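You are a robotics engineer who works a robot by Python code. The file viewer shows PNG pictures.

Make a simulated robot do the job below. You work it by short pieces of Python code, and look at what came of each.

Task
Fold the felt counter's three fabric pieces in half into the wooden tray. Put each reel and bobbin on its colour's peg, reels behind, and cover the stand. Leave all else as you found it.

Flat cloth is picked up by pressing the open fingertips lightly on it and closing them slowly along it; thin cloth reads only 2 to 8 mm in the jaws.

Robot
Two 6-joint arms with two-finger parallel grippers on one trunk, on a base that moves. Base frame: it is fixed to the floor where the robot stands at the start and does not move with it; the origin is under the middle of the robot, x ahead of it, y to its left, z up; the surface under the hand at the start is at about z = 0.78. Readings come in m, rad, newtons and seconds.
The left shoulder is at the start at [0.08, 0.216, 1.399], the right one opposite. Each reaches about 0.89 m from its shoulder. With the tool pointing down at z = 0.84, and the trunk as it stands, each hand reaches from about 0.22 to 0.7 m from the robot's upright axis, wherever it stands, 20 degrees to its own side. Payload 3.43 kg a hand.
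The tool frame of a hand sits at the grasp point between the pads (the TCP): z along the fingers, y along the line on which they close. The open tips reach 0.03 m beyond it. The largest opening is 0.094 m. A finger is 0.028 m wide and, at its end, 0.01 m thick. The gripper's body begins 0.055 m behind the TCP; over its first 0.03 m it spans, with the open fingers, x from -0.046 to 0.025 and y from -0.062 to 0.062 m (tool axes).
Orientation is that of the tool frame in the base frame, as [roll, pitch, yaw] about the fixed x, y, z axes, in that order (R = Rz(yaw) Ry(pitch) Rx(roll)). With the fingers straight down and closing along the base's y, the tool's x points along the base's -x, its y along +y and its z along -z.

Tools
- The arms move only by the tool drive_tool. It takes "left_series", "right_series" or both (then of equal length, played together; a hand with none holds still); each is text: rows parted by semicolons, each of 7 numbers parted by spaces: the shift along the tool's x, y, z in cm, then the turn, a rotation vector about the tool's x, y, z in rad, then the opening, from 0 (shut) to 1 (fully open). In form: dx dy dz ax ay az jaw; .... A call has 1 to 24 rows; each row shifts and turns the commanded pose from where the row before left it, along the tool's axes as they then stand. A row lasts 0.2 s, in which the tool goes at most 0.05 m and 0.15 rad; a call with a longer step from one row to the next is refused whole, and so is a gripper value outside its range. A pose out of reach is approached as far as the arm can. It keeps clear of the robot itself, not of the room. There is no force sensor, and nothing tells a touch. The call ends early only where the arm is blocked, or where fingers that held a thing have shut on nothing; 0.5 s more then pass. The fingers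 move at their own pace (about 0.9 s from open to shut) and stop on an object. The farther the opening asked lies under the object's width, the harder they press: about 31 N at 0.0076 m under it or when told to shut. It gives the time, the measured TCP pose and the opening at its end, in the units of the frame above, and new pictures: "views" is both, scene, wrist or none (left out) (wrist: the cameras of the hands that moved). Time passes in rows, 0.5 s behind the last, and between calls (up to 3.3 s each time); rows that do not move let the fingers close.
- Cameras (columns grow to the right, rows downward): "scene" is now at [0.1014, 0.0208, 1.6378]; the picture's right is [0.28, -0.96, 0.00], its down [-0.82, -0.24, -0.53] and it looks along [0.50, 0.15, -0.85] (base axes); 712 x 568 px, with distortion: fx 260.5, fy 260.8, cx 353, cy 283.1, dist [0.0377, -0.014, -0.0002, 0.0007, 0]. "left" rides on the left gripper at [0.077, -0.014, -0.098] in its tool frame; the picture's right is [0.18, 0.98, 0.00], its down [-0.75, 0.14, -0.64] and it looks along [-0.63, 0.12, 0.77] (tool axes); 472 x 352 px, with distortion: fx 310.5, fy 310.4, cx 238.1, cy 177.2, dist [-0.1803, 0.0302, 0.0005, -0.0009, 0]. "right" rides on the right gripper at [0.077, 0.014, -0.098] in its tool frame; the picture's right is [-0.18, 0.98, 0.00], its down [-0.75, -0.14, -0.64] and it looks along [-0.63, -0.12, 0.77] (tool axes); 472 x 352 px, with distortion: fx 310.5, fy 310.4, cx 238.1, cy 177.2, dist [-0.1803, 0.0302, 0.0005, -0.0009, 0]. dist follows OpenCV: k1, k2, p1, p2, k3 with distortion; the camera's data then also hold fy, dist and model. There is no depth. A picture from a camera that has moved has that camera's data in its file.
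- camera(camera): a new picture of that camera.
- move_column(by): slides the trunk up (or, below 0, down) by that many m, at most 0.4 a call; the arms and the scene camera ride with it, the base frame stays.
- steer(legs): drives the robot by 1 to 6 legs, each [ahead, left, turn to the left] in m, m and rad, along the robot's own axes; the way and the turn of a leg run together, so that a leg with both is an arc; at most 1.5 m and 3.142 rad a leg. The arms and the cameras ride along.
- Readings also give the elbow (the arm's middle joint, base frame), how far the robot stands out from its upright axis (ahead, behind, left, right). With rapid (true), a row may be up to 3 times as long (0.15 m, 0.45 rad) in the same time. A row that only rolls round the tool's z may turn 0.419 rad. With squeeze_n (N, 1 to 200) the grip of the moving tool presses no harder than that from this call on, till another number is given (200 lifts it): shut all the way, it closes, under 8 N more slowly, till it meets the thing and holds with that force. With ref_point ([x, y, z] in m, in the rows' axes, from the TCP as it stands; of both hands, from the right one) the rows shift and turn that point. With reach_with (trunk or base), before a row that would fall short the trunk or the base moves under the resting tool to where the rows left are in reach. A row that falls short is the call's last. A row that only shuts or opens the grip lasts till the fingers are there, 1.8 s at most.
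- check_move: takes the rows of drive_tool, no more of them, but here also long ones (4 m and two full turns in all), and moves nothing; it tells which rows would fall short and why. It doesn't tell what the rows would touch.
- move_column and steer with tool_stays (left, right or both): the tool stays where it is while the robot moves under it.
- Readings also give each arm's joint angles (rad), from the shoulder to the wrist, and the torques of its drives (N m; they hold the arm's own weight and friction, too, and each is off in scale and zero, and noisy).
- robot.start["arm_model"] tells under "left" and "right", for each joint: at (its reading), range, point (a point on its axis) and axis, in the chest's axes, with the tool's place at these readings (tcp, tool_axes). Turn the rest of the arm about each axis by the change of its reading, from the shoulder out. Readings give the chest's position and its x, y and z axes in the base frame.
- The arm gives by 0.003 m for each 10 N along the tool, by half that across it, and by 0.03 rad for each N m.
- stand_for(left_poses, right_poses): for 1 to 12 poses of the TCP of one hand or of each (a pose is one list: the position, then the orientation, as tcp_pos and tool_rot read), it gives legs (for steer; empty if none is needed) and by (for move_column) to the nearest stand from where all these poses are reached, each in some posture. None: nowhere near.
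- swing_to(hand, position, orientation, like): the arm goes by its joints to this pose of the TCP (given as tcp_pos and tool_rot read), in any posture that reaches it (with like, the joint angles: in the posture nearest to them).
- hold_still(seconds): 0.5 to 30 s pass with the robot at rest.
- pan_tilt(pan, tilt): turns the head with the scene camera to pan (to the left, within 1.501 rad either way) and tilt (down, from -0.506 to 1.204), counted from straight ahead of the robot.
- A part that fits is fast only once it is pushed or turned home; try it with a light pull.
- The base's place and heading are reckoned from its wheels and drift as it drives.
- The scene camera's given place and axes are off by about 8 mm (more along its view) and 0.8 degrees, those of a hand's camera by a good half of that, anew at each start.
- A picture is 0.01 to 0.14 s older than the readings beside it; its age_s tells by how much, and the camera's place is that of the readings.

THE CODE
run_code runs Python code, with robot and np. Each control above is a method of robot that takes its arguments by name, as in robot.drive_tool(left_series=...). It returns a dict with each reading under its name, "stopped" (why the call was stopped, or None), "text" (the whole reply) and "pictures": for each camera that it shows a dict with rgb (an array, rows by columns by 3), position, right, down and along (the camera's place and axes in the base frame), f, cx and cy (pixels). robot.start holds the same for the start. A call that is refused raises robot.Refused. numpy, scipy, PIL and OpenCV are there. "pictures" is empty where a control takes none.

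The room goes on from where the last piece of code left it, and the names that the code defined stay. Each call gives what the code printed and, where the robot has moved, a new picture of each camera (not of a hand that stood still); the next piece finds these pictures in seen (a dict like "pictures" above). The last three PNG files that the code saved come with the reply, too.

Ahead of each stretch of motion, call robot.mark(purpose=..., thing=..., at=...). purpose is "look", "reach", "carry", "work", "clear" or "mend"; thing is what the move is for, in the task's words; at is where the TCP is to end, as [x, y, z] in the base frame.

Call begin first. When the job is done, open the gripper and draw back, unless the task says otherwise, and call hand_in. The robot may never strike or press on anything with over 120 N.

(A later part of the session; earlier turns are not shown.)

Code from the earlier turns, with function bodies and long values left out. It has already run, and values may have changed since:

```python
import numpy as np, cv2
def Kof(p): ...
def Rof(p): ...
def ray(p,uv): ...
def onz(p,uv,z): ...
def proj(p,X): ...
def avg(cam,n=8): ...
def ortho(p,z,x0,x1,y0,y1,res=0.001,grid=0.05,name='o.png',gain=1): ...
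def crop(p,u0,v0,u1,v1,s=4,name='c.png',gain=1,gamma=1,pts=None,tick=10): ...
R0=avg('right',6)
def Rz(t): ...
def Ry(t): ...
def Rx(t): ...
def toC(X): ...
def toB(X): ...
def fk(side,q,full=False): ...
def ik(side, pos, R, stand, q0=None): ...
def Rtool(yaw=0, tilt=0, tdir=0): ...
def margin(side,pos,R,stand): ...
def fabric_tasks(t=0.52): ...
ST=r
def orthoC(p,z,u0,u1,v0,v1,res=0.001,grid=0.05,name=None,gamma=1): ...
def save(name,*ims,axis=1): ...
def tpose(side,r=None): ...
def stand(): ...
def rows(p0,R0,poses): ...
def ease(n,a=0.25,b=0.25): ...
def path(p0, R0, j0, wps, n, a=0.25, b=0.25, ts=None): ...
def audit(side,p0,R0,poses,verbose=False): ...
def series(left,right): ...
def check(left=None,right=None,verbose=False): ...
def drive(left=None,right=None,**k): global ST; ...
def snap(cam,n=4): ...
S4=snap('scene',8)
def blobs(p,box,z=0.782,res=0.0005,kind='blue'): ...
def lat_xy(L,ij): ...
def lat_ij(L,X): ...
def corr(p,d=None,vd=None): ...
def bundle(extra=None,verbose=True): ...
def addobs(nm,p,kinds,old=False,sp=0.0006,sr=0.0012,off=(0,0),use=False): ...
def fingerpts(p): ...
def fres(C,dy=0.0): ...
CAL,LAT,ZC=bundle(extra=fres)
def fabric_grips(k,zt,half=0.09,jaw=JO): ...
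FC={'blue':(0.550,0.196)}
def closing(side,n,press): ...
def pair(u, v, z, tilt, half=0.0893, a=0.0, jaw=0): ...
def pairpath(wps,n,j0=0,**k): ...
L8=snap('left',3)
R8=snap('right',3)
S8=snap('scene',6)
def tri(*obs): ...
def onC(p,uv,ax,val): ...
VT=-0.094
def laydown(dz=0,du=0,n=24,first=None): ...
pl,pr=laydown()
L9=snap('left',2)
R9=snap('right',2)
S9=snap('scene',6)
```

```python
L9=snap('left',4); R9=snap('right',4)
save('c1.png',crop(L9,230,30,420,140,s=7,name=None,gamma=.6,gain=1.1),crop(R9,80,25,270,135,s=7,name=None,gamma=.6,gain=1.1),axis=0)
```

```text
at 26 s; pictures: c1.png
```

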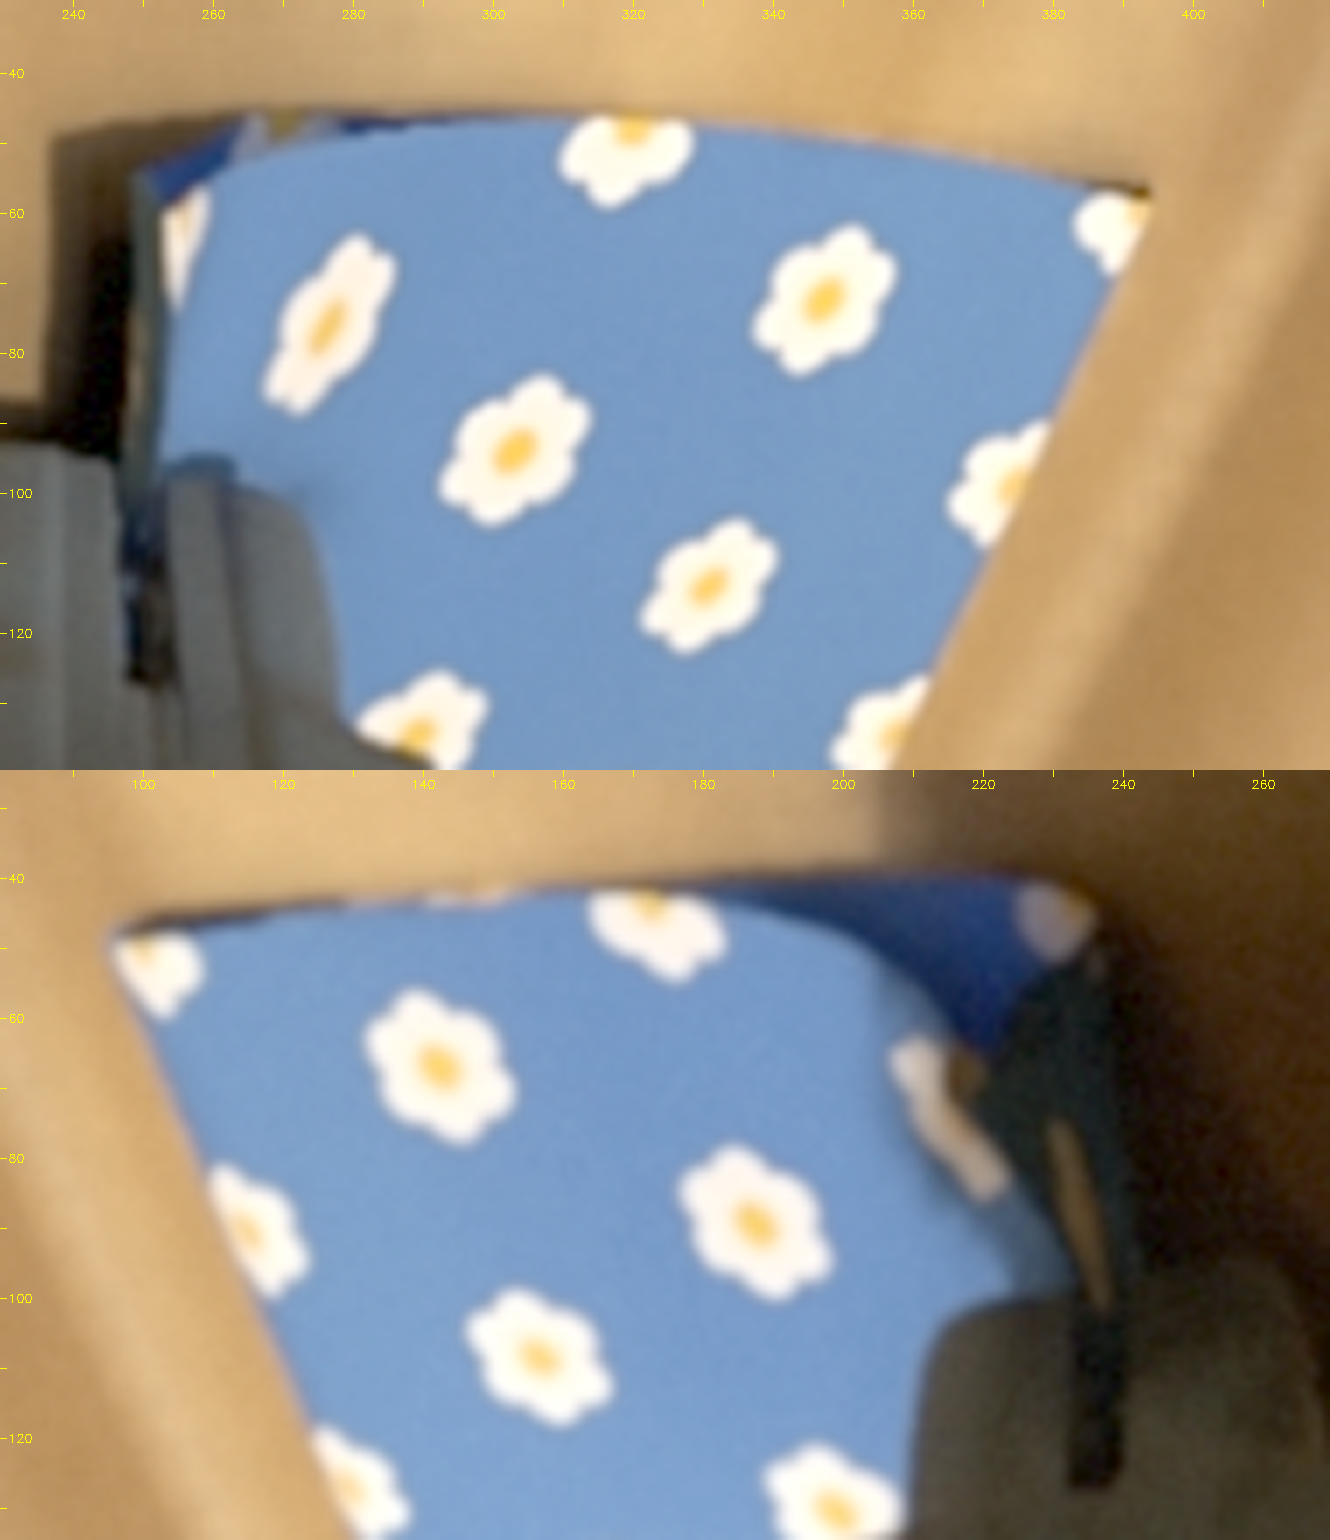

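```python
def release(u,z,tilt,pre=None):
    ax=np.array([-np.sin(tilt),np.cos(tilt)]); nr=np.array([np.cos(tilt),np.sin(tilt)]); jo=0.02/0.094
    a=np.array([u,z]); b=a+0.005*nr; c=b+0.035*ax; d=c+[-0.012,0.035]
    seq=[pair(a[0],VT,a[1],tilt,jaw=jo),pair(*( (a+0.002*nr)[0],VT,(a+0.002*nr)[1]),tilt,jaw=jo),pair(b[0],VT,b[1],tilt,jaw=jo)]
    for f in(0.15,0.5,1.0): e=b+(c-b)*f; seq.append(pair(e[0],VT,e[1],tilt,jaw=jo))
    for f,j in((0.6,0.35),(1.0,0.5)): e=c+(d-c)*f; seq.append(pair(e[0],VT,e[1],tilt,jaw=j))
    return [s[0] for s in seq],[s[1] for s in seq]
pl,pr=pairpath([(0.768,VT,0.799,0.35)],3,a=0.3,b=0.3)
ql,qr=release(0.768,0.799,0.35)
check(pl+ql,pr+qr)
robot.mark(purpose='clear',thing='blue fabric piece',at=qr[-1][0].tolist())
r=drive(pl+ql,pr+qr)
L10=snap('left',3); R10=snap('right',3); S10=snap('scene',6)
crop(S10,360,200,520,330,s=6,name='c2.png')
save('o2.png',orthoC(corr(L10),0.783,0.68,0.96,-0.15,0.12,res=0.0005,gamma=.7),orthoC(corr(R10),0.783,0.68,0.96,-0.3,-0.03,res=0.0005,gamma=.7))
```

```text
left rows 11 step 0.022 turn 0.040 D 0.635 j6 -1.568 j7 0.83 elbow z 1.046
right rows 11 step 0.022 turn 0.043 D 0.608 j6 -1.554 j7 1.85 elbow z 1.024
every row is in reach
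t 29.9 stopped: None chest [0.129, 0.199, 1.3388]
left C [ 0.7384 -0.0053  0.8967] err mm [ 0.  -0.6 -0.1] rot err [0.002 0.001 0.004] gap 0.0468 tq [0.49, 17.96, 0.46, 5.8, -0.37, 0.21, -0.01]
right C [ 0.7391 -0.183   0.8972] err mm [0.7 0.3 0.4] rot err [ 0.002  0.001 -0.003] gap 0.0468 tq [0.32, 20.33, -0.5, 4.23, 0.23, 0.41, 0.0]
at 30 s; pictures: scene, right, left, c2.png, o2.png
```

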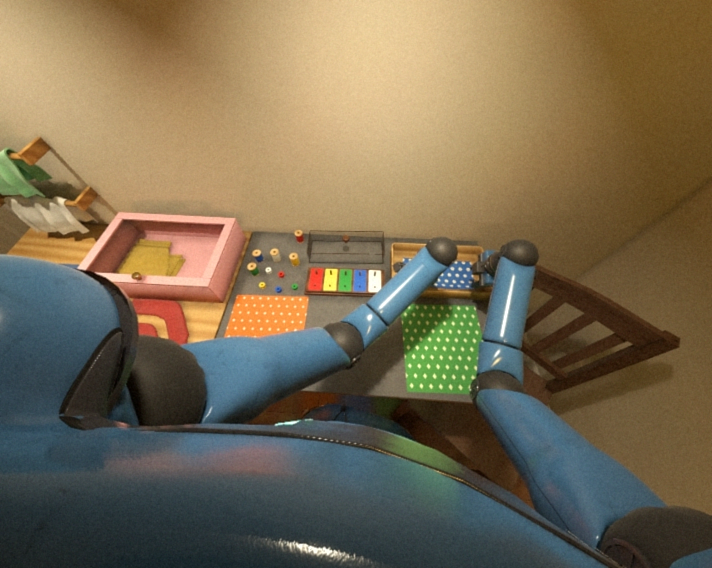

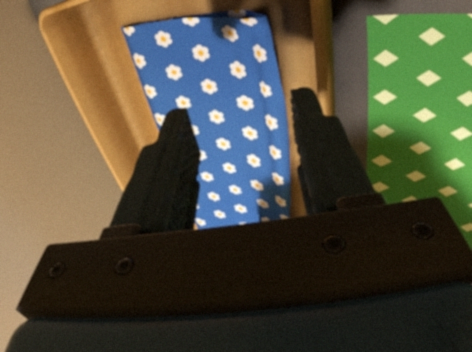

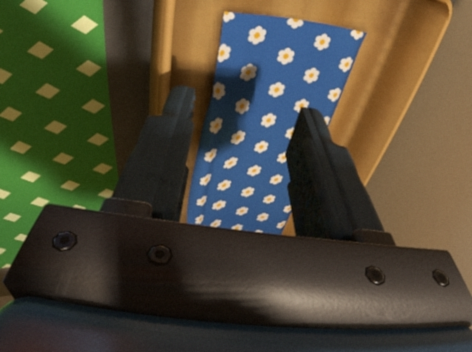

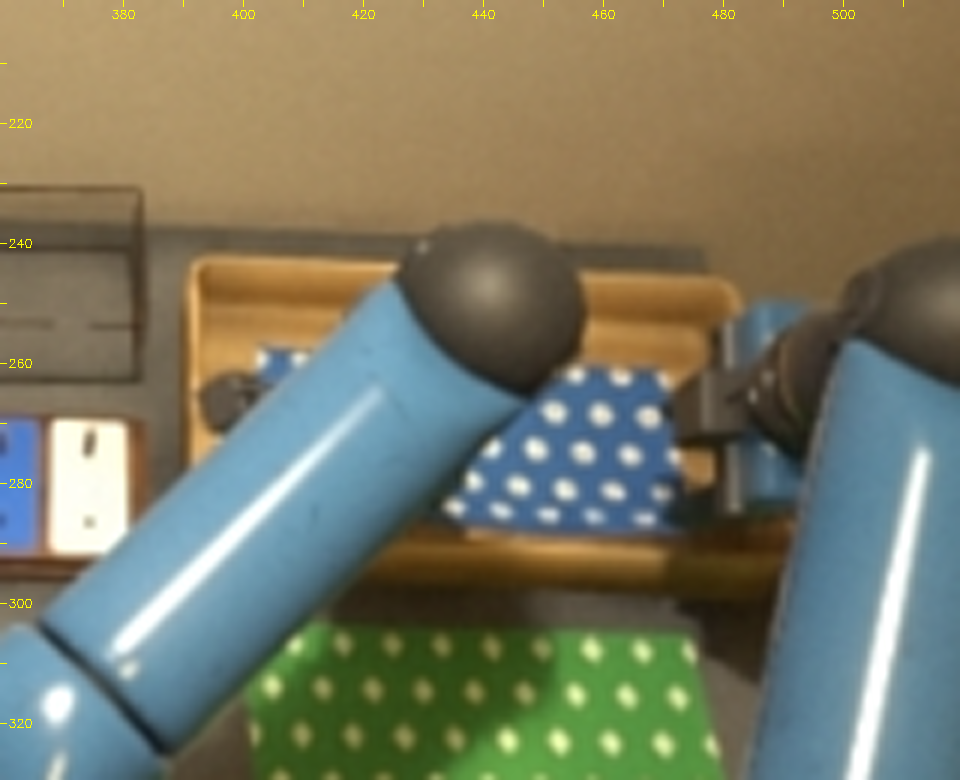

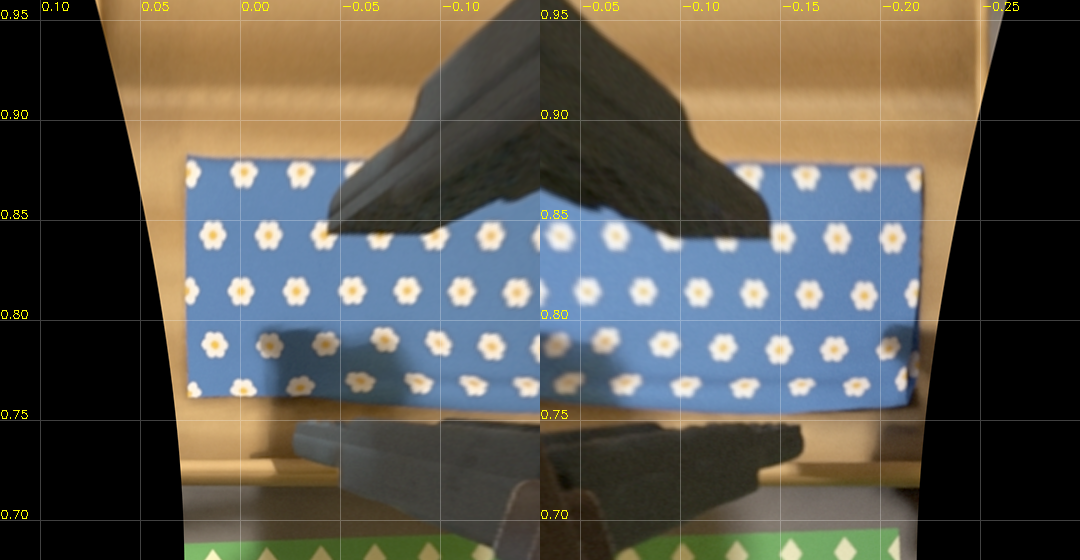

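```python
L10=snap('left',6); R10=snap('right',6)
save('c1.png',crop(L10,195,0,385,100,s=7,name=None,gamma=.6,gain=1.1),crop(R10,105,0,295,100,s=7,name=None,gamma=.6,gain=1.1),axis=0)
def pitchz(p,box,z,kind='blue'):
    X,uv=blobs(corr(p),box,z=z,kind=kind); o=toC(corr(p)['position']); out=[]
    for i in range(len(X)):
        d=X-X[i]; m=(abs(d[:,0])<0.006)&(d[:,1]>0.02)&(d[:,1]<0.035)
        if m.any():
            s=0.0278/np.linalg.norm(d[m][0]); out.append(o+(X[i]-o)*s)
    return np.array(out)
print(pitchz(L10,(0.72,0.92,-0.2,0.06),0.783)); print(pitchz(R10,(0.72,0.92,-0.25,0.0),0.783))
```

```text
[[ 0.8423 -0.0139  0.7834]
 [ 0.8419 -0.1528  0.7833]
 [ 0.8395 -0.1774  0.7861]
 [ 0.8137 -0.0548  0.7848]
 [ 0.8153 -0.0285  0.7817]
 [ 0.8166 -0.0855  0.7803]
 [ 0.8163 -0.1134  0.7802]
 [ 0.815  -0.1402  0.7812]
 [ 0.8141 -0.1672  0.782 ]
 [ 0.7842 -0.064   0.7946]
 [ 0.7912 -0.1035  0.7778]
 [ 0.7886 -0.0433  0.7818]
 [ 0.7871 -0.0149  0.7834]
 [ 0.7912 -0.1343  0.7742]
 [ 0.79   -0.162   0.7743]
 [ 0.7676 -0.1166  0.783 ]
 [ 0.7696 -0.1506  0.7763]]
[[ 0.8421 -0.0681  0.7833]
 [ 0.8428 -0.0391  0.7822]
 [ 0.8423 -0.2057  0.7816]
 [ 0.8168 -0.0496  0.7791]
 [ 0.8136 -0.0827  0.7844]
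 [ 0.8147 -0.1084  0.782 ]
 [ 0.8141 -0.1362  0.7819]
 [ 0.8135 -0.164   0.782 ]
 [ 0.8136 -0.1913  0.7809]
 [ 0.8022 -0.0366  0.7562]
 [ 0.7814 -0.1041  0.7976]
 [ 0.7821 -0.1277  0.7925]
 [ 0.7842 -0.1508  0.7855]
 [ 0.7876 -0.2034  0.7798]
 [ 0.7872 -0.1755  0.7796]
 [ 0.7609 -0.1158  0.8003]
 [ 0.7621 -0.1396  0.7951]]
at 30 s; pictures: c1.png
```

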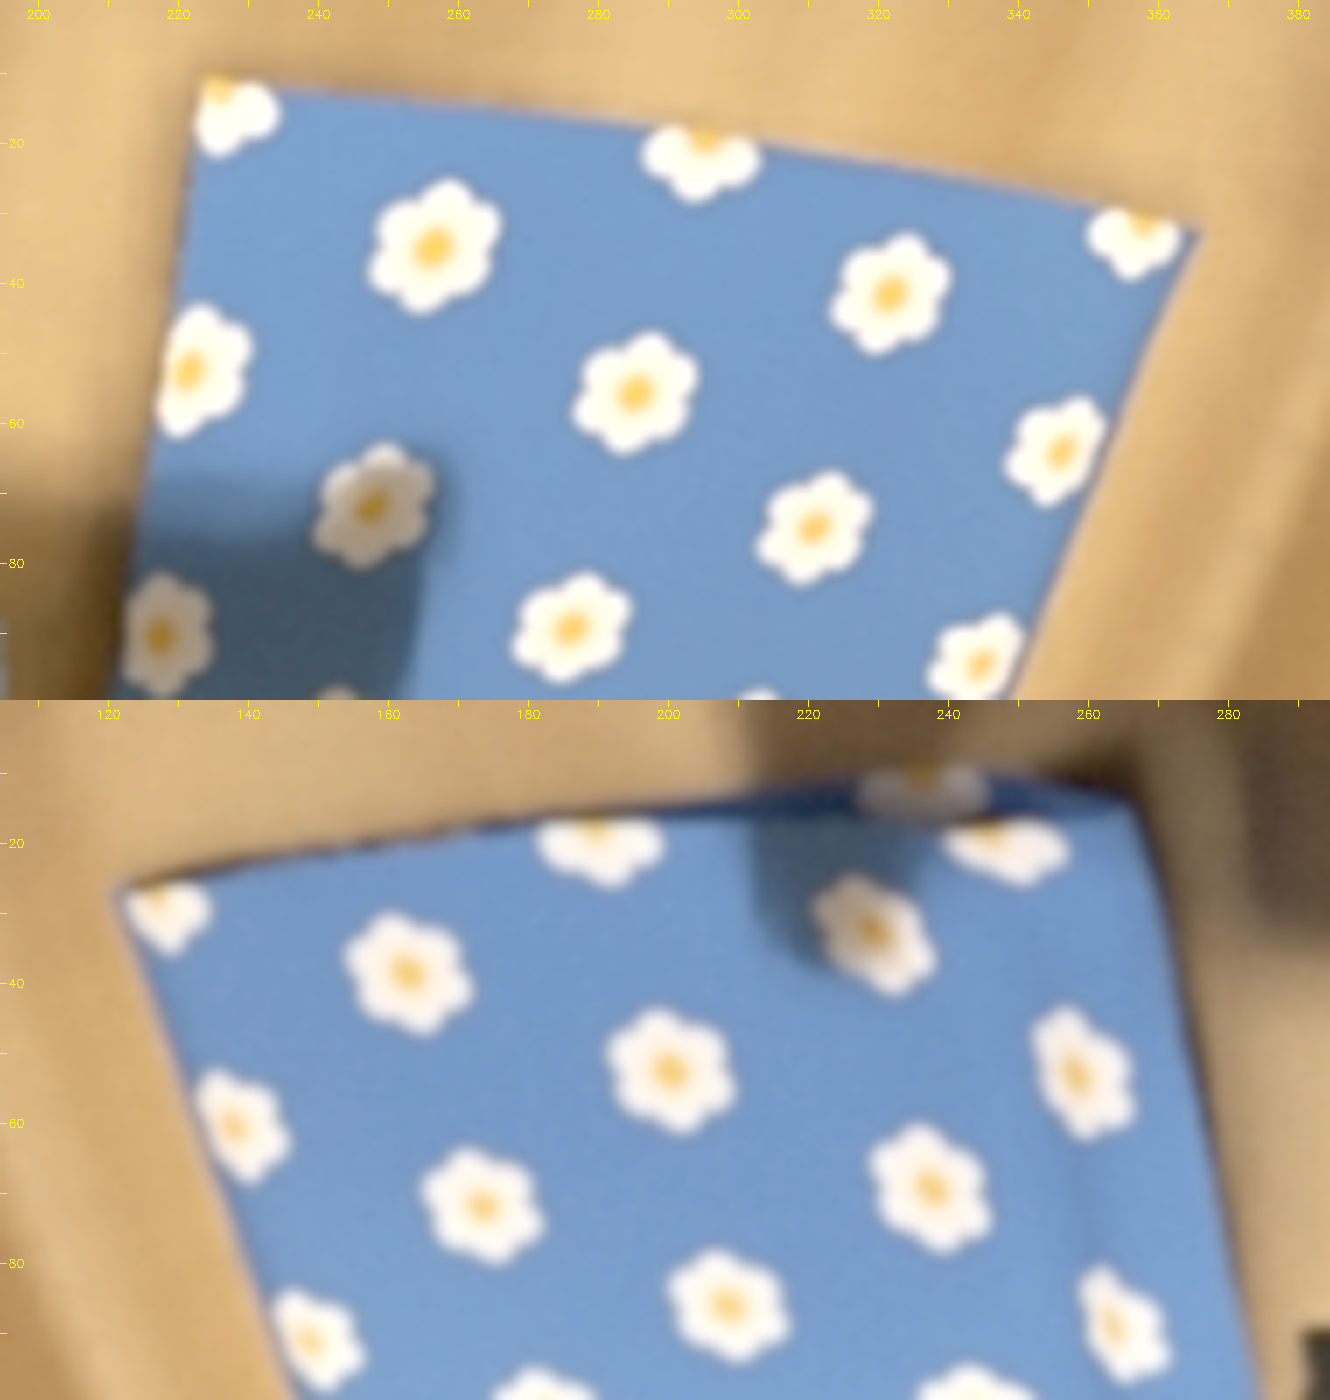

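```python
print('R9 row7,row9',onC(R9,[[232,43],[146,42.5]],2,0.780))
print('R10 row7',onC(R10,[[236.5,10.5]],2,0.780),'corner',onC(R10,[[121,26]],2,0.787),'fold',onC(R10,[[267,14]],2,0.79))
print('L9 lower flower',onC(L9,[[270,47]],2,0.782),'L10 corner',onC(L10,[[366,32]],2,0.787),onC(L10,[[223,10]],2,0.792))
save('c1.png',crop(R10,115,5,215,35,s=14,name=None,gamma=.45,gain=1.2),crop(R9,90,30,190,60,s=14,name=None,gamma=.45,gain=1.2),crop(L9,300,35,400,70,s=14,name=None,gamma=.45,gain=1.2),axis=0)
save('o2.png',orthoC(corr(L8),ZC,0.38,0.72,-0.25,0.08,res=0.0006,gamma=.7),orthoC(corr(R0),ZC,0.38,0.72,-0.25,0.08,res=0.0006,gamma=.7))
orthoC(corr(S4),ZC,0.38,0.72,-0.25,0.08,res=0.0005,name='o3.png');
```

```text
R9 row7,row9 [[ 0.79   -0.2145  0.78  ]
 [ 0.8443 -0.218   0.78  ]]
R10 row7 [ 0.7788 -0.2179  0.78  ] corner [ 0.8731 -0.2224  0.787 ] fold [ 0.755  -0.2154  0.79  ]
L9 lower flower [0.7971 0.0263 0.782 ] L10 corner [0.8785 0.028  0.787 ] [0.7579 0.0286 0.792 ]
at 30 s; pictures: c1.png, o2.png, o3.png
```

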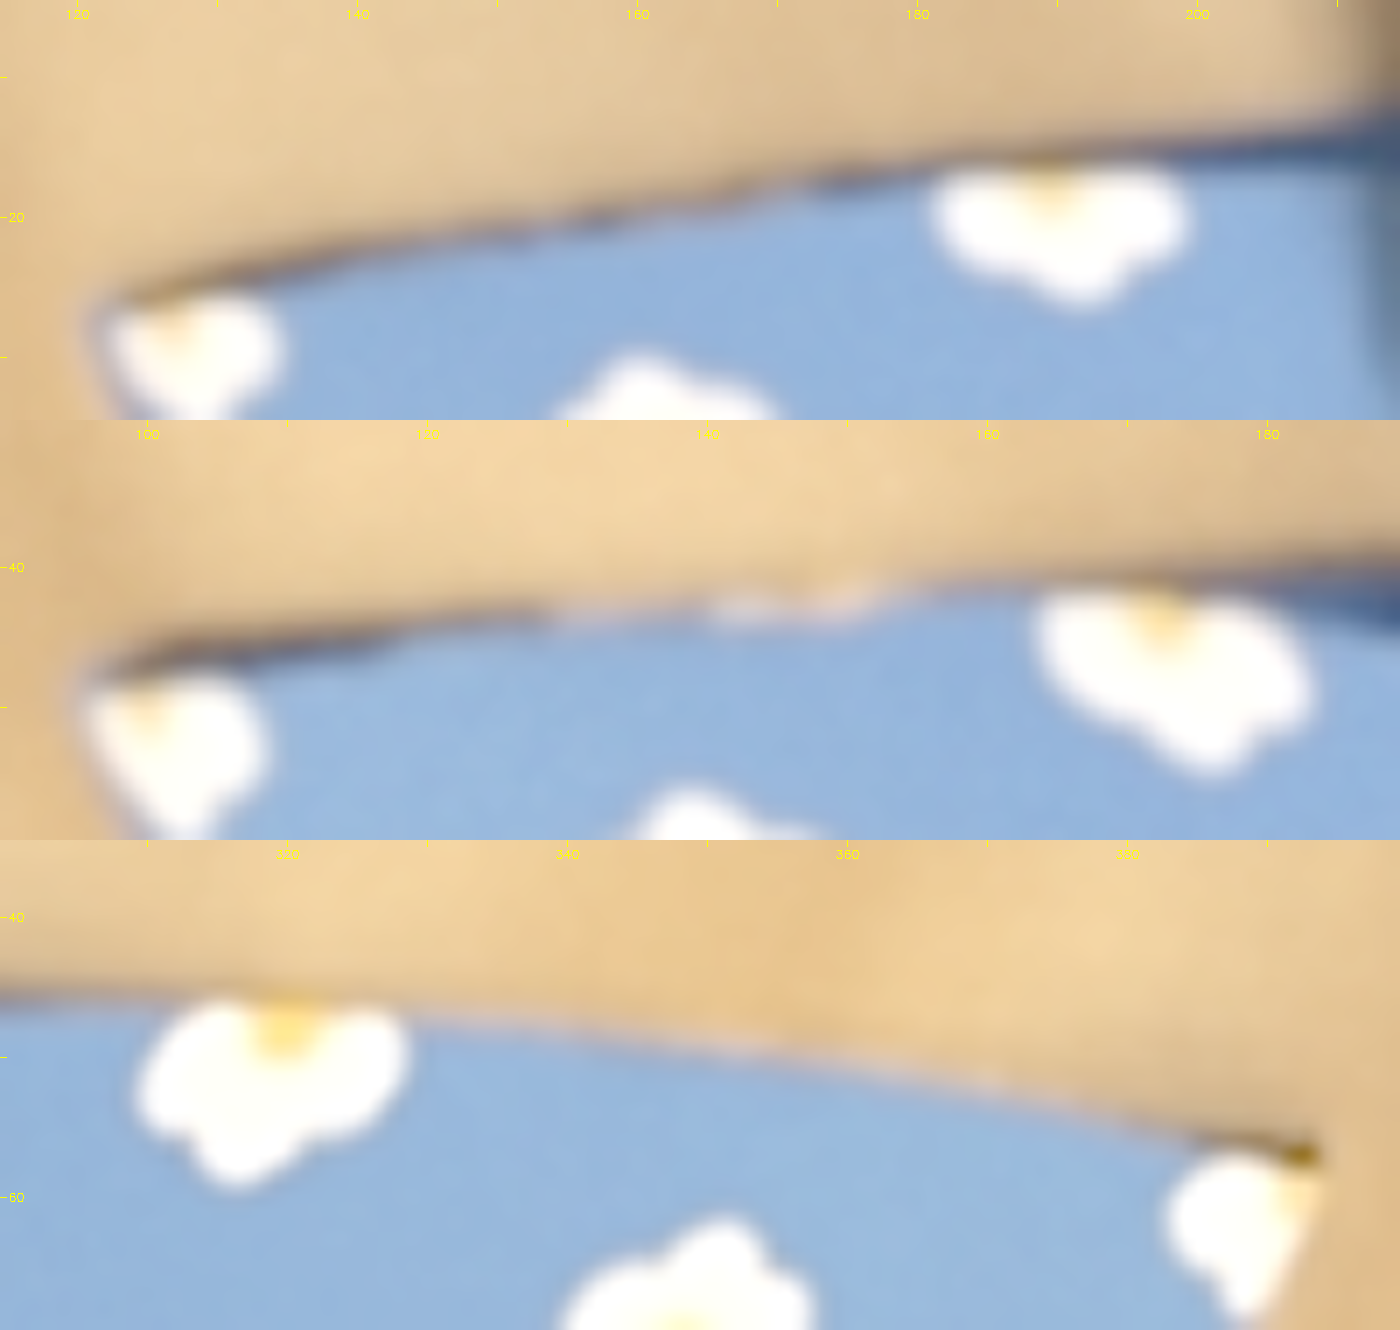

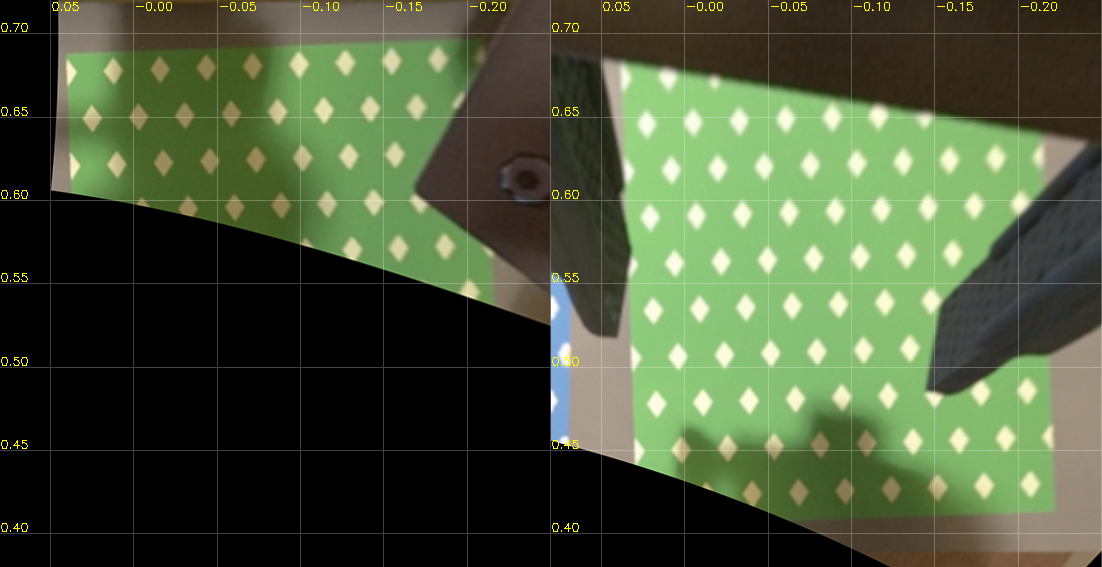

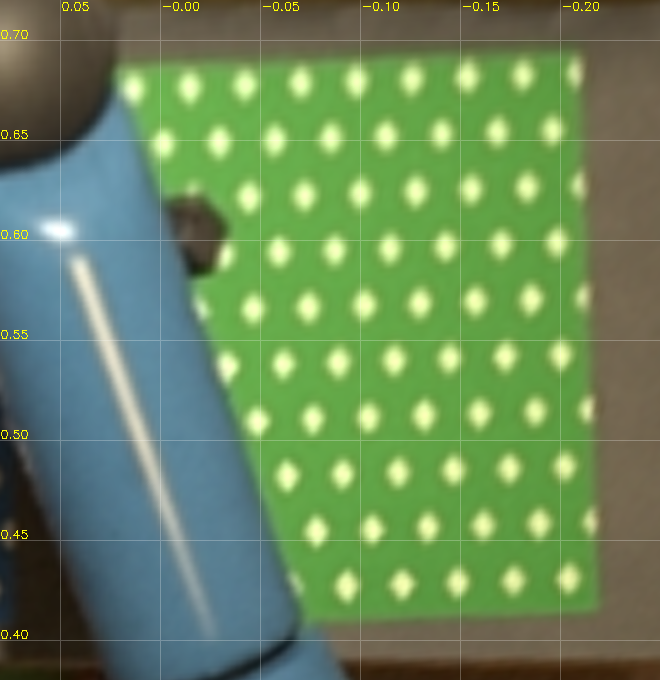

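```python
FC['green']=(0.551,-0.090); JO=0.052/0.094
def approach(k,via,n=14):
    g=fabric_grips(k,0.808,jaw=JO); h=fabric_grips(k,0.83,jaw=JO)
    return pairpath(via+[h,g],n,j0=ST['left_finger_gap']/0.094,a=0.15,b=0.45)
def pinch(j0,n=8):
    # continue from the commanded pose, which presses lightly
    js=list(np.linspace(j0,0,n)[1:])+[0]
    r=drive([(*tpose('left'),j) for j in js],[(*tpose('right'),j) for j in js])
    for i in range(2):
        g=max(ST['left_finger_gap'],ST['right_finger_gap'])
        if r['stopped'] is None or g<0.008: break
        m=max(3,int(g/0.007)+2); r=drive(closing('left',m,0.0025),closing('right',m,0.0025))
    return r
pl,pr=approach('green',[(0.66,-0.092,0.86,0.2,0.0895,0.015,JO)],n=12)
check(pl,pr)
robot.mark(purpose='reach',thing='green fabric piece',at=pr[-1][0].tolist())
r=drive(pl,pr)
if r['stopped'] is None:
    L11=snap('left',1); R11=snap('right',1)
    robot.mark(purpose='work',thing='green fabric piece',at=pr[-1][0].tolist())
    r=pinch(JO)
L12=snap('left',2); R12=snap('right',2); S12=snap('scene',6)
save('o2.png',orthoC(corr(L12),ZC,0.38,0.72,-0.12,0.07,res=0.0004,gamma=.7),orthoC(corr(R12),ZC,0.38,0.72,-0.25,-0.06,res=0.0004,gamma=.7))
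crop(S12,360,220,530,410,s=5,name='c2.png');
```

```text
left rows 12 step 0.029 turn 0.042 D 0.583 j6 -1.835 j7 0.82 elbow z 0.999
right rows 12 step 0.028 turn 0.042 D 0.549 j6 -1.868 j7 1.94 elbow z 0.981
every row is in reach
t 33.3 stopped: None chest [0.127, 0.1998, 1.3388]
left C [0.5478 0.0012 0.8115] err mm [-0.   1.3  3.5] rot err [-0.002 -0.002 -0.004] gap 0.0519 tq [0.05, 10.35, 0.48, 3.26, 0.21, 0.23, -0.01]
right C [ 0.5525 -0.1801  0.811 ] err mm [-1.7 -0.2  3. ] rot err [-0.003  0.001 -0.001] gap 0.0515 tq [-0.04, 10.01, -0.2, 2.74, 0.26, -0.08, -0.02]
t 36.4 stopped: stopped in row 3 (left hand): the held thing left the tool; the commanded pose is now the measured one chest [0.1286, 0.199, 1.3386]
left C [0.5488 0.0004 0.8116] err mm [ 1.  -0.8  0.1] rot err [0.002 0.    0.002] gap 0.0293 tq [0.38, 12.85, 0.4, 5.03, -0.24, 0.1, 0.01]
right C [ 0.5537 -0.18    0.8111] err mm [1.3 0.2 0.1] rot err [ 0.006  0.    -0.002] gap 0.03 tq [0.13, 12.42, -0.27, 3.74, 0.23, 0.12, -0.01]
t 38.7 stopped: None chest [0.1268, 0.1998, 1.3388]
left C [0.5477 0.0002 0.8115] err mm [-1.2 -0.2  2.4] rot err [-0.005 -0.002  0.   ] gap 0.0016 tq [1.29, 10.65, 0.31, 4.03, -0.4, 0.2, 0.0]
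right C [ 0.5529 -0.18    0.811 ] err mm [-0.8 -0.1  2.4] rot err [ 0.001 -0.005 -0.   ] gap 0.0016 tq [0.68, 10.25, -0.39, 2.61, -0.03, 0.69, -0.01]
at 39 s; pictures: scene, right, left, o2.png, c2.png
```

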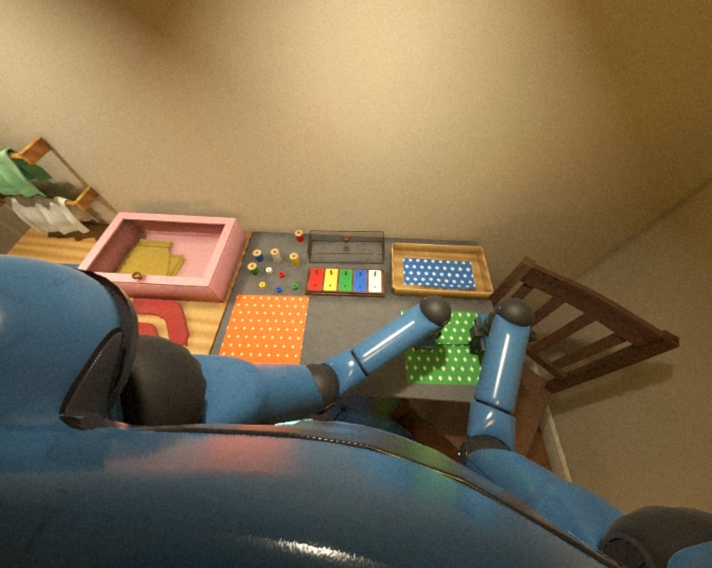

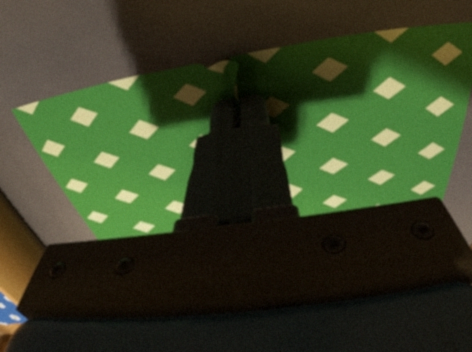

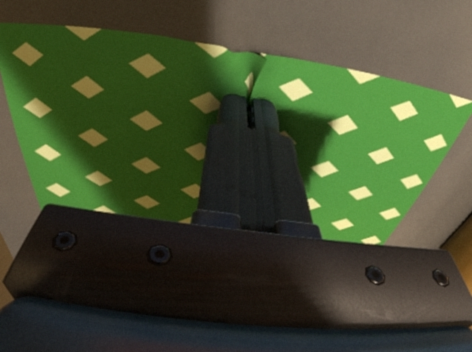

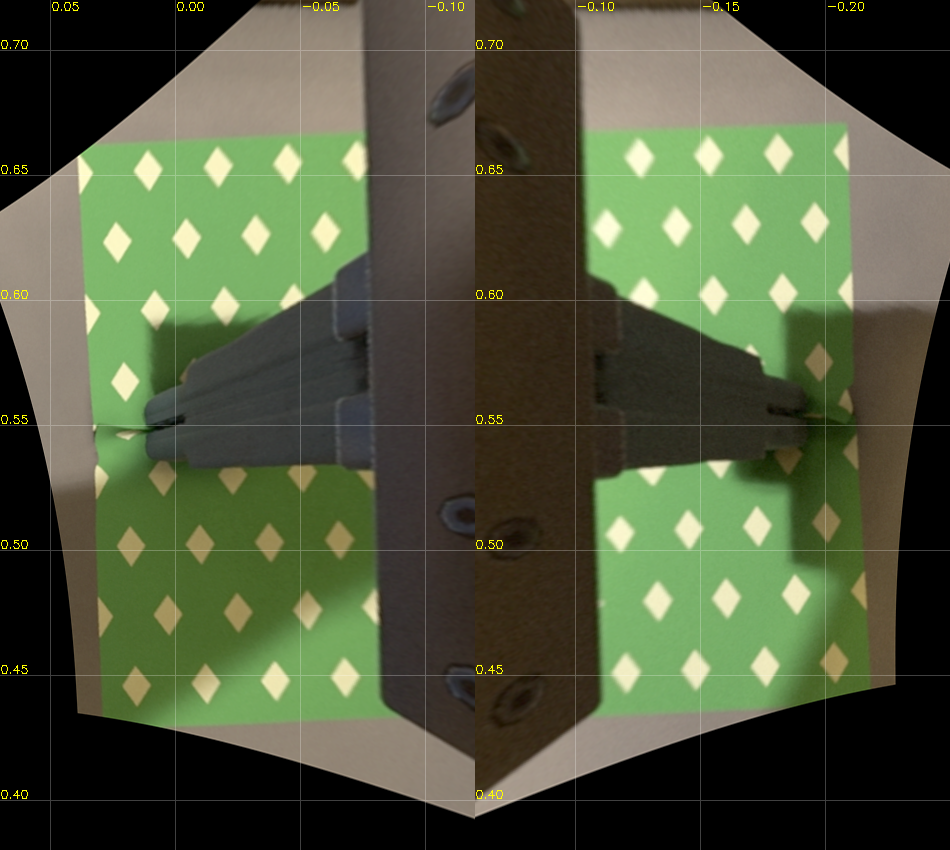

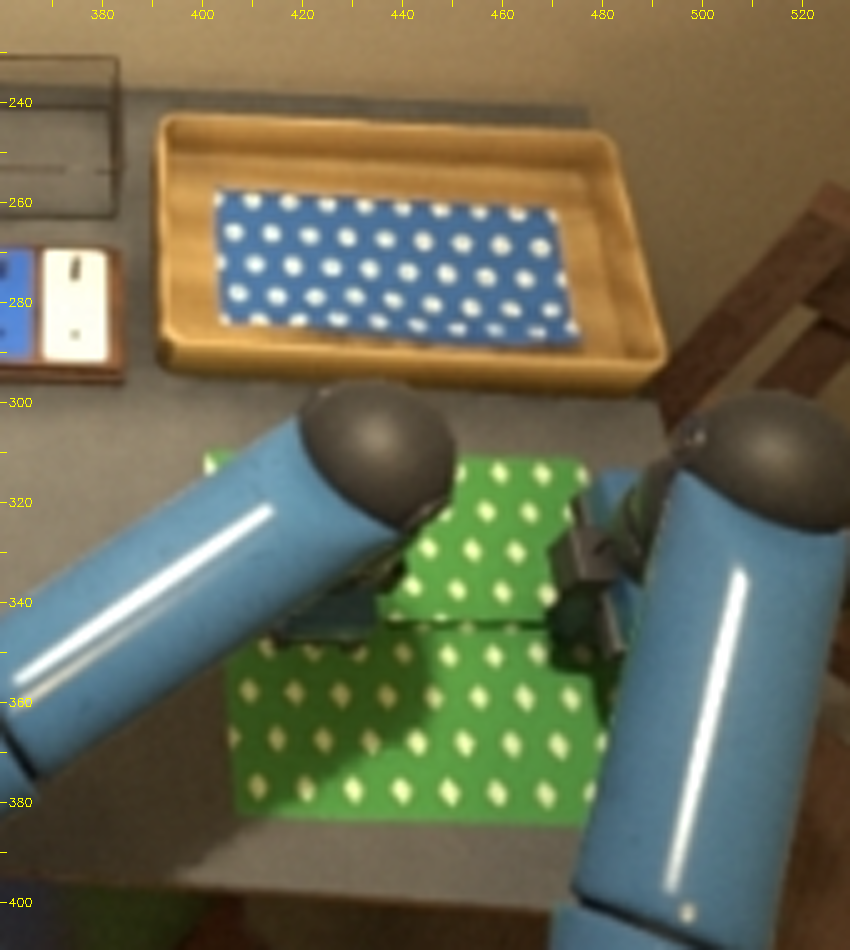

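```python
pl,pr=pairpath([(0.56,-0.090,0.85,0.12,0.09,0.03),(0.61,-0.091,0.925,0.38,0.09,0.02),(0.71,-0.093,0.965,0.5,0.09,0.0),(0.82,VT,0.955,0.5,0.09),(0.892,VT,0.932,0.5,0.09)],22,a=0.2,b=0.3,ts=[0,0.22,0.44,0.64,0.84,1])
check(pl,pr)
robot.mark(purpose='carry',thing='green fabric piece',at=pair(0.763,VT,0.81,0.35)[1][0].tolist())
r=drive(pl,pr)
L13=snap('left',1); R13=snap('right',1); S13=snap('scene',2)
save('c1.png',crop(L13,120,0,340,240,s=3,name=None,gamma=.55,gain=1.2),crop(R13,160,0,380,240,s=3,name=None,gamma=.55,gain=1.2))
crop(S13,370,190,530,320,s=6,name='c2.png');
```

```text
left rows 22 step 0.032 turn 0.066 D 0.650 j6 -1.918 j7 0.92 elbow z 0.999
right rows 22 step 0.032 turn 0.066 D 0.638 j6 -1.899 j7 1.94 elbow z 0.981
every row is in reach
t 43.6 stopped: None chest [0.129, 0.199, 1.3388]
left C [ 0.8793 -0.0051  0.9535] err mm [ 1.7 -1.1 -4.8] rot err [ 0.009  0.004 -0.003] gap 0.0016 tq [0.94, 22.77, 0.33, 5.71, -0.53, 0.42, 0.02]
right C [ 0.8792 -0.1848  0.9538] err mm [ 1.6 -0.8 -4.5] rot err [ 0.002  0.004 -0.   ] gap 0.0016 tq [0.29, 26.25, -0.08, 4.67, 0.23, 0.64, 0.02]
at 44 s; pictures: scene, right, left, c1.png, c2.png
```

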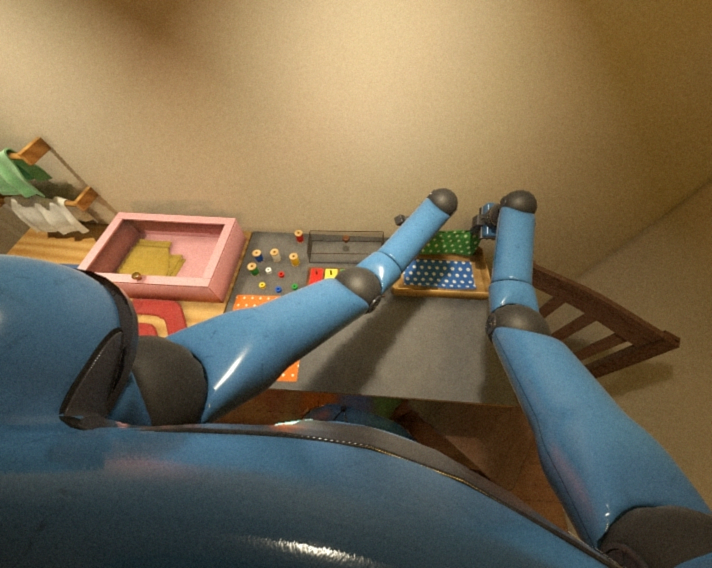

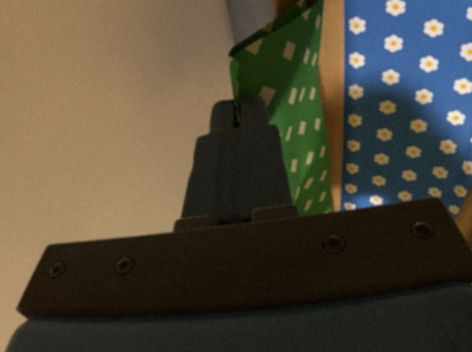

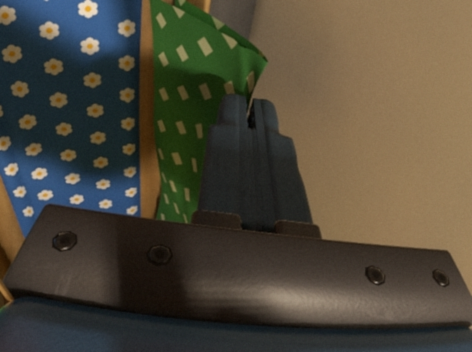

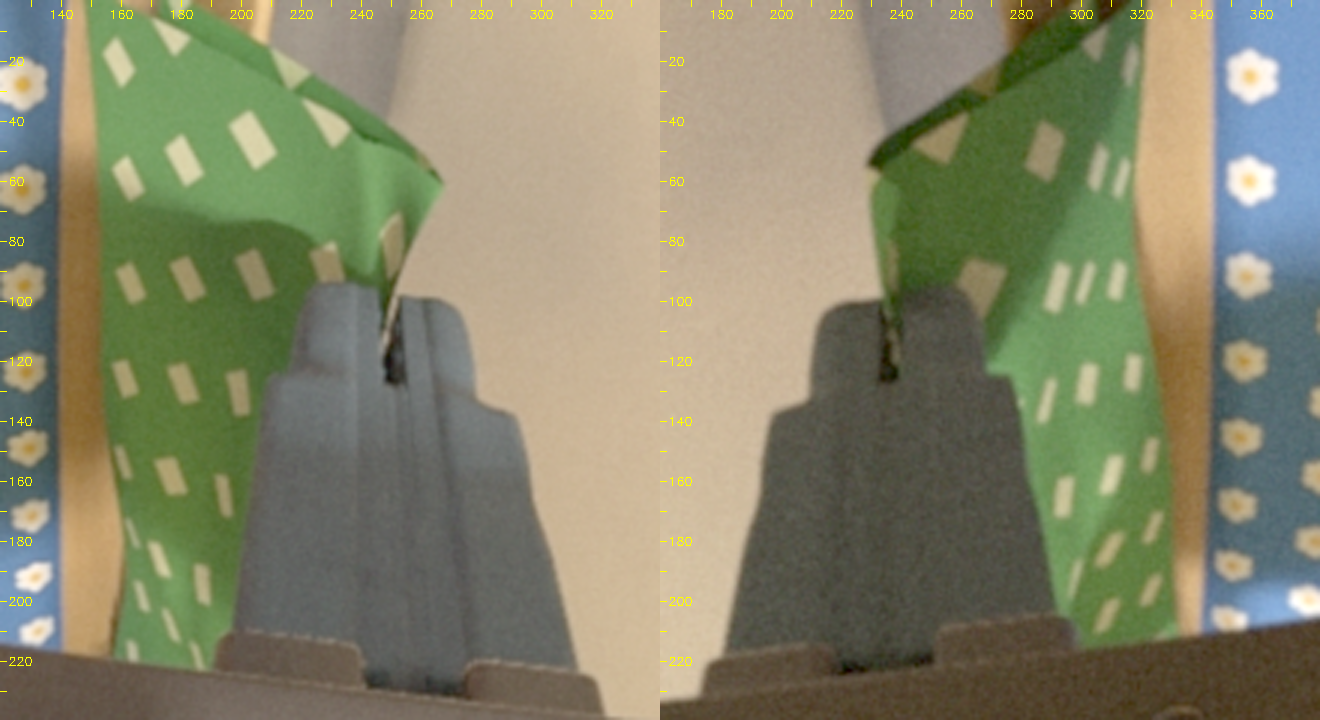

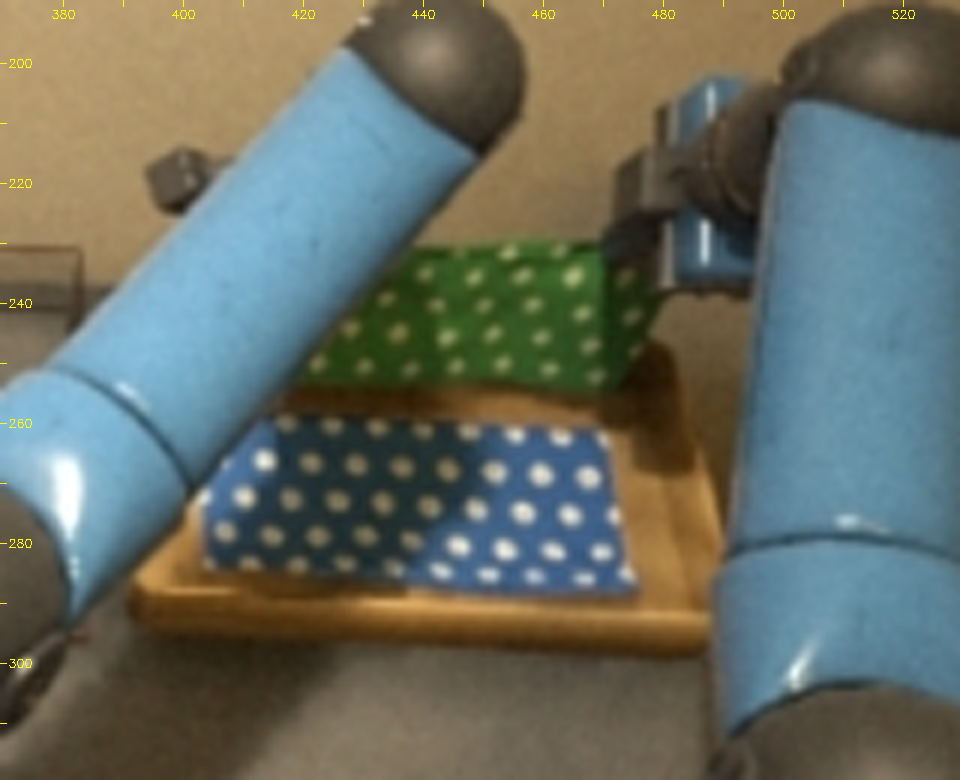

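```python
def edgeplane(p,uvs):
    q=corr(p); o=toC(q['position']); d=toC(ray(q,uvs)); return o,d
for p,uvs in((L13,[[153,60],[153,120],[158,170]]),(R13,[[318,60],[322,120],[330,170]])):
    o,d=edgeplane(p,uvs); so,sd=edgeplane(S13,[[440,253.5],[450,253.3],[465,255]])
    for k in range(3):
        s=sd[k]; A=np.array([[d[k][0],-s[0]],[d[k][2],-s[2]]]); t=np.linalg.solve(A,[so[0]-o[0],so[2]-o[2]]); print(o+t[0]*d[k])
print(toC(tpose('left')[0]+0.03*tpose('left')[1][:,2]))
```

```text
[ 0.8853 -0.0184  0.8089]
[ 0.8855 -0.0681  0.8125]
[ 0.8973 -0.1405  0.7917]
[ 0.8984 -0.1651  0.7926]
[ 0.8947 -0.1133  0.801 ]
[ 0.8868 -0.0606  0.8048]
[ 0.8935 -0.0049  0.9271]
at 44 s; pictures: none, as the robot has not moved
```

```python
pl,pr=pairpath([(0.889,VT,0.915,0.5,0.09),(0.873,VT,0.906,0.5,0.09),(0.848,VT,0.889,0.5,0.09),(0.808,VT,0.853,0.44,0.09),(0.762,VT,0.811,0.35,0.09)],16,a=0.1,b=0.15,ts=[0,0.1,0.22,0.38,0.66,1])
ql,qr=release(0.762,0.811,0.35)
check(pl+ql,pr+qr)
r=drive(pl,pr)
L14=snap('left',1); R14=snap('right',1)
if r['stopped'] is None:
    robot.mark(purpose='clear',thing='green fabric piece',at=qr[-1][0].tolist())
    r=drive(ql,qr)
L15=snap('left',3); R15=snap('right',3); S15=snap('scene',6)
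save('o1.png',orthoC(corr(L14),0.787,0.68,0.96,-0.15,0.12,res=0.0005,gamma=.7),orthoC(corr(R14),0.787,0.68,0.96,-0.3,-0.03,res=0.0005,gamma=.7))
save('o2.png',orthoC(corr(L15),0.787,0.68,0.96,-0.15,0.12,res=0.0005,gamma=.7),orthoC(corr(R15),0.787,0.68,0.96,-0.3,-0.03,res=0.0005,gamma=.7))
save('c1.png',crop(L15,195,0,385,100,s=7,name=None,gamma=.6,gain=1.1),crop(R15,105,0,295,100,s=7,name=None,gamma=.6,gain=1.1),axis=0)
```

```text
left rows 24 step 0.022 turn 0.018 D 0.653 j6 -1.612 j7 0.90 elbow z 1.044
right rows 24 step 0.022 turn 0.018 D 0.641 j6 -1.597 j7 1.83 elbow z 1.023
every row is in reach
t 51.1 stopped: None chest [0.1289, 0.199, 1.3388]
left C [ 0.7516 -0.0049  0.8393] err mm [-0.1 -0.9  0.1] rot err [-0.009 -0.003  0.   ] gap 0.0016 tq [0.75, 18.45, 0.55, 5.87, -0.38, 0.16, 0.0]
right C [ 0.7517 -0.1838  0.8397] err mm [-0.   0.2  0.5] rot err [-0.005 -0.001  0.002] gap 0.0016 tq [0.55, 21.02, -0.22, 4.12, 0.28, 0.65, -0.05]
t 53.3 stopped: None chest [0.1287, 0.1992, 1.3387]
left C [ 0.7326 -0.0041  0.9093] err mm [0.1 0.6 0.5] rot err [ 0.002  0.004 -0.002] gap 0.0468 tq [0.72, 18.21, 0.57, 5.56, -0.43, 0.21, 0.03]
right C [ 0.7316 -0.1833  0.9086] err mm [-0.8 -0.  -0.2] rot err [ 0.002 -0.005  0.002] gap 0.0468 tq [0.7, 20.19, -0.28, 4.01, 0.38, 0.46, -0.07]
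at 53 s; pictures: scene, right, left, o1.png, o2.png, c1.png
```

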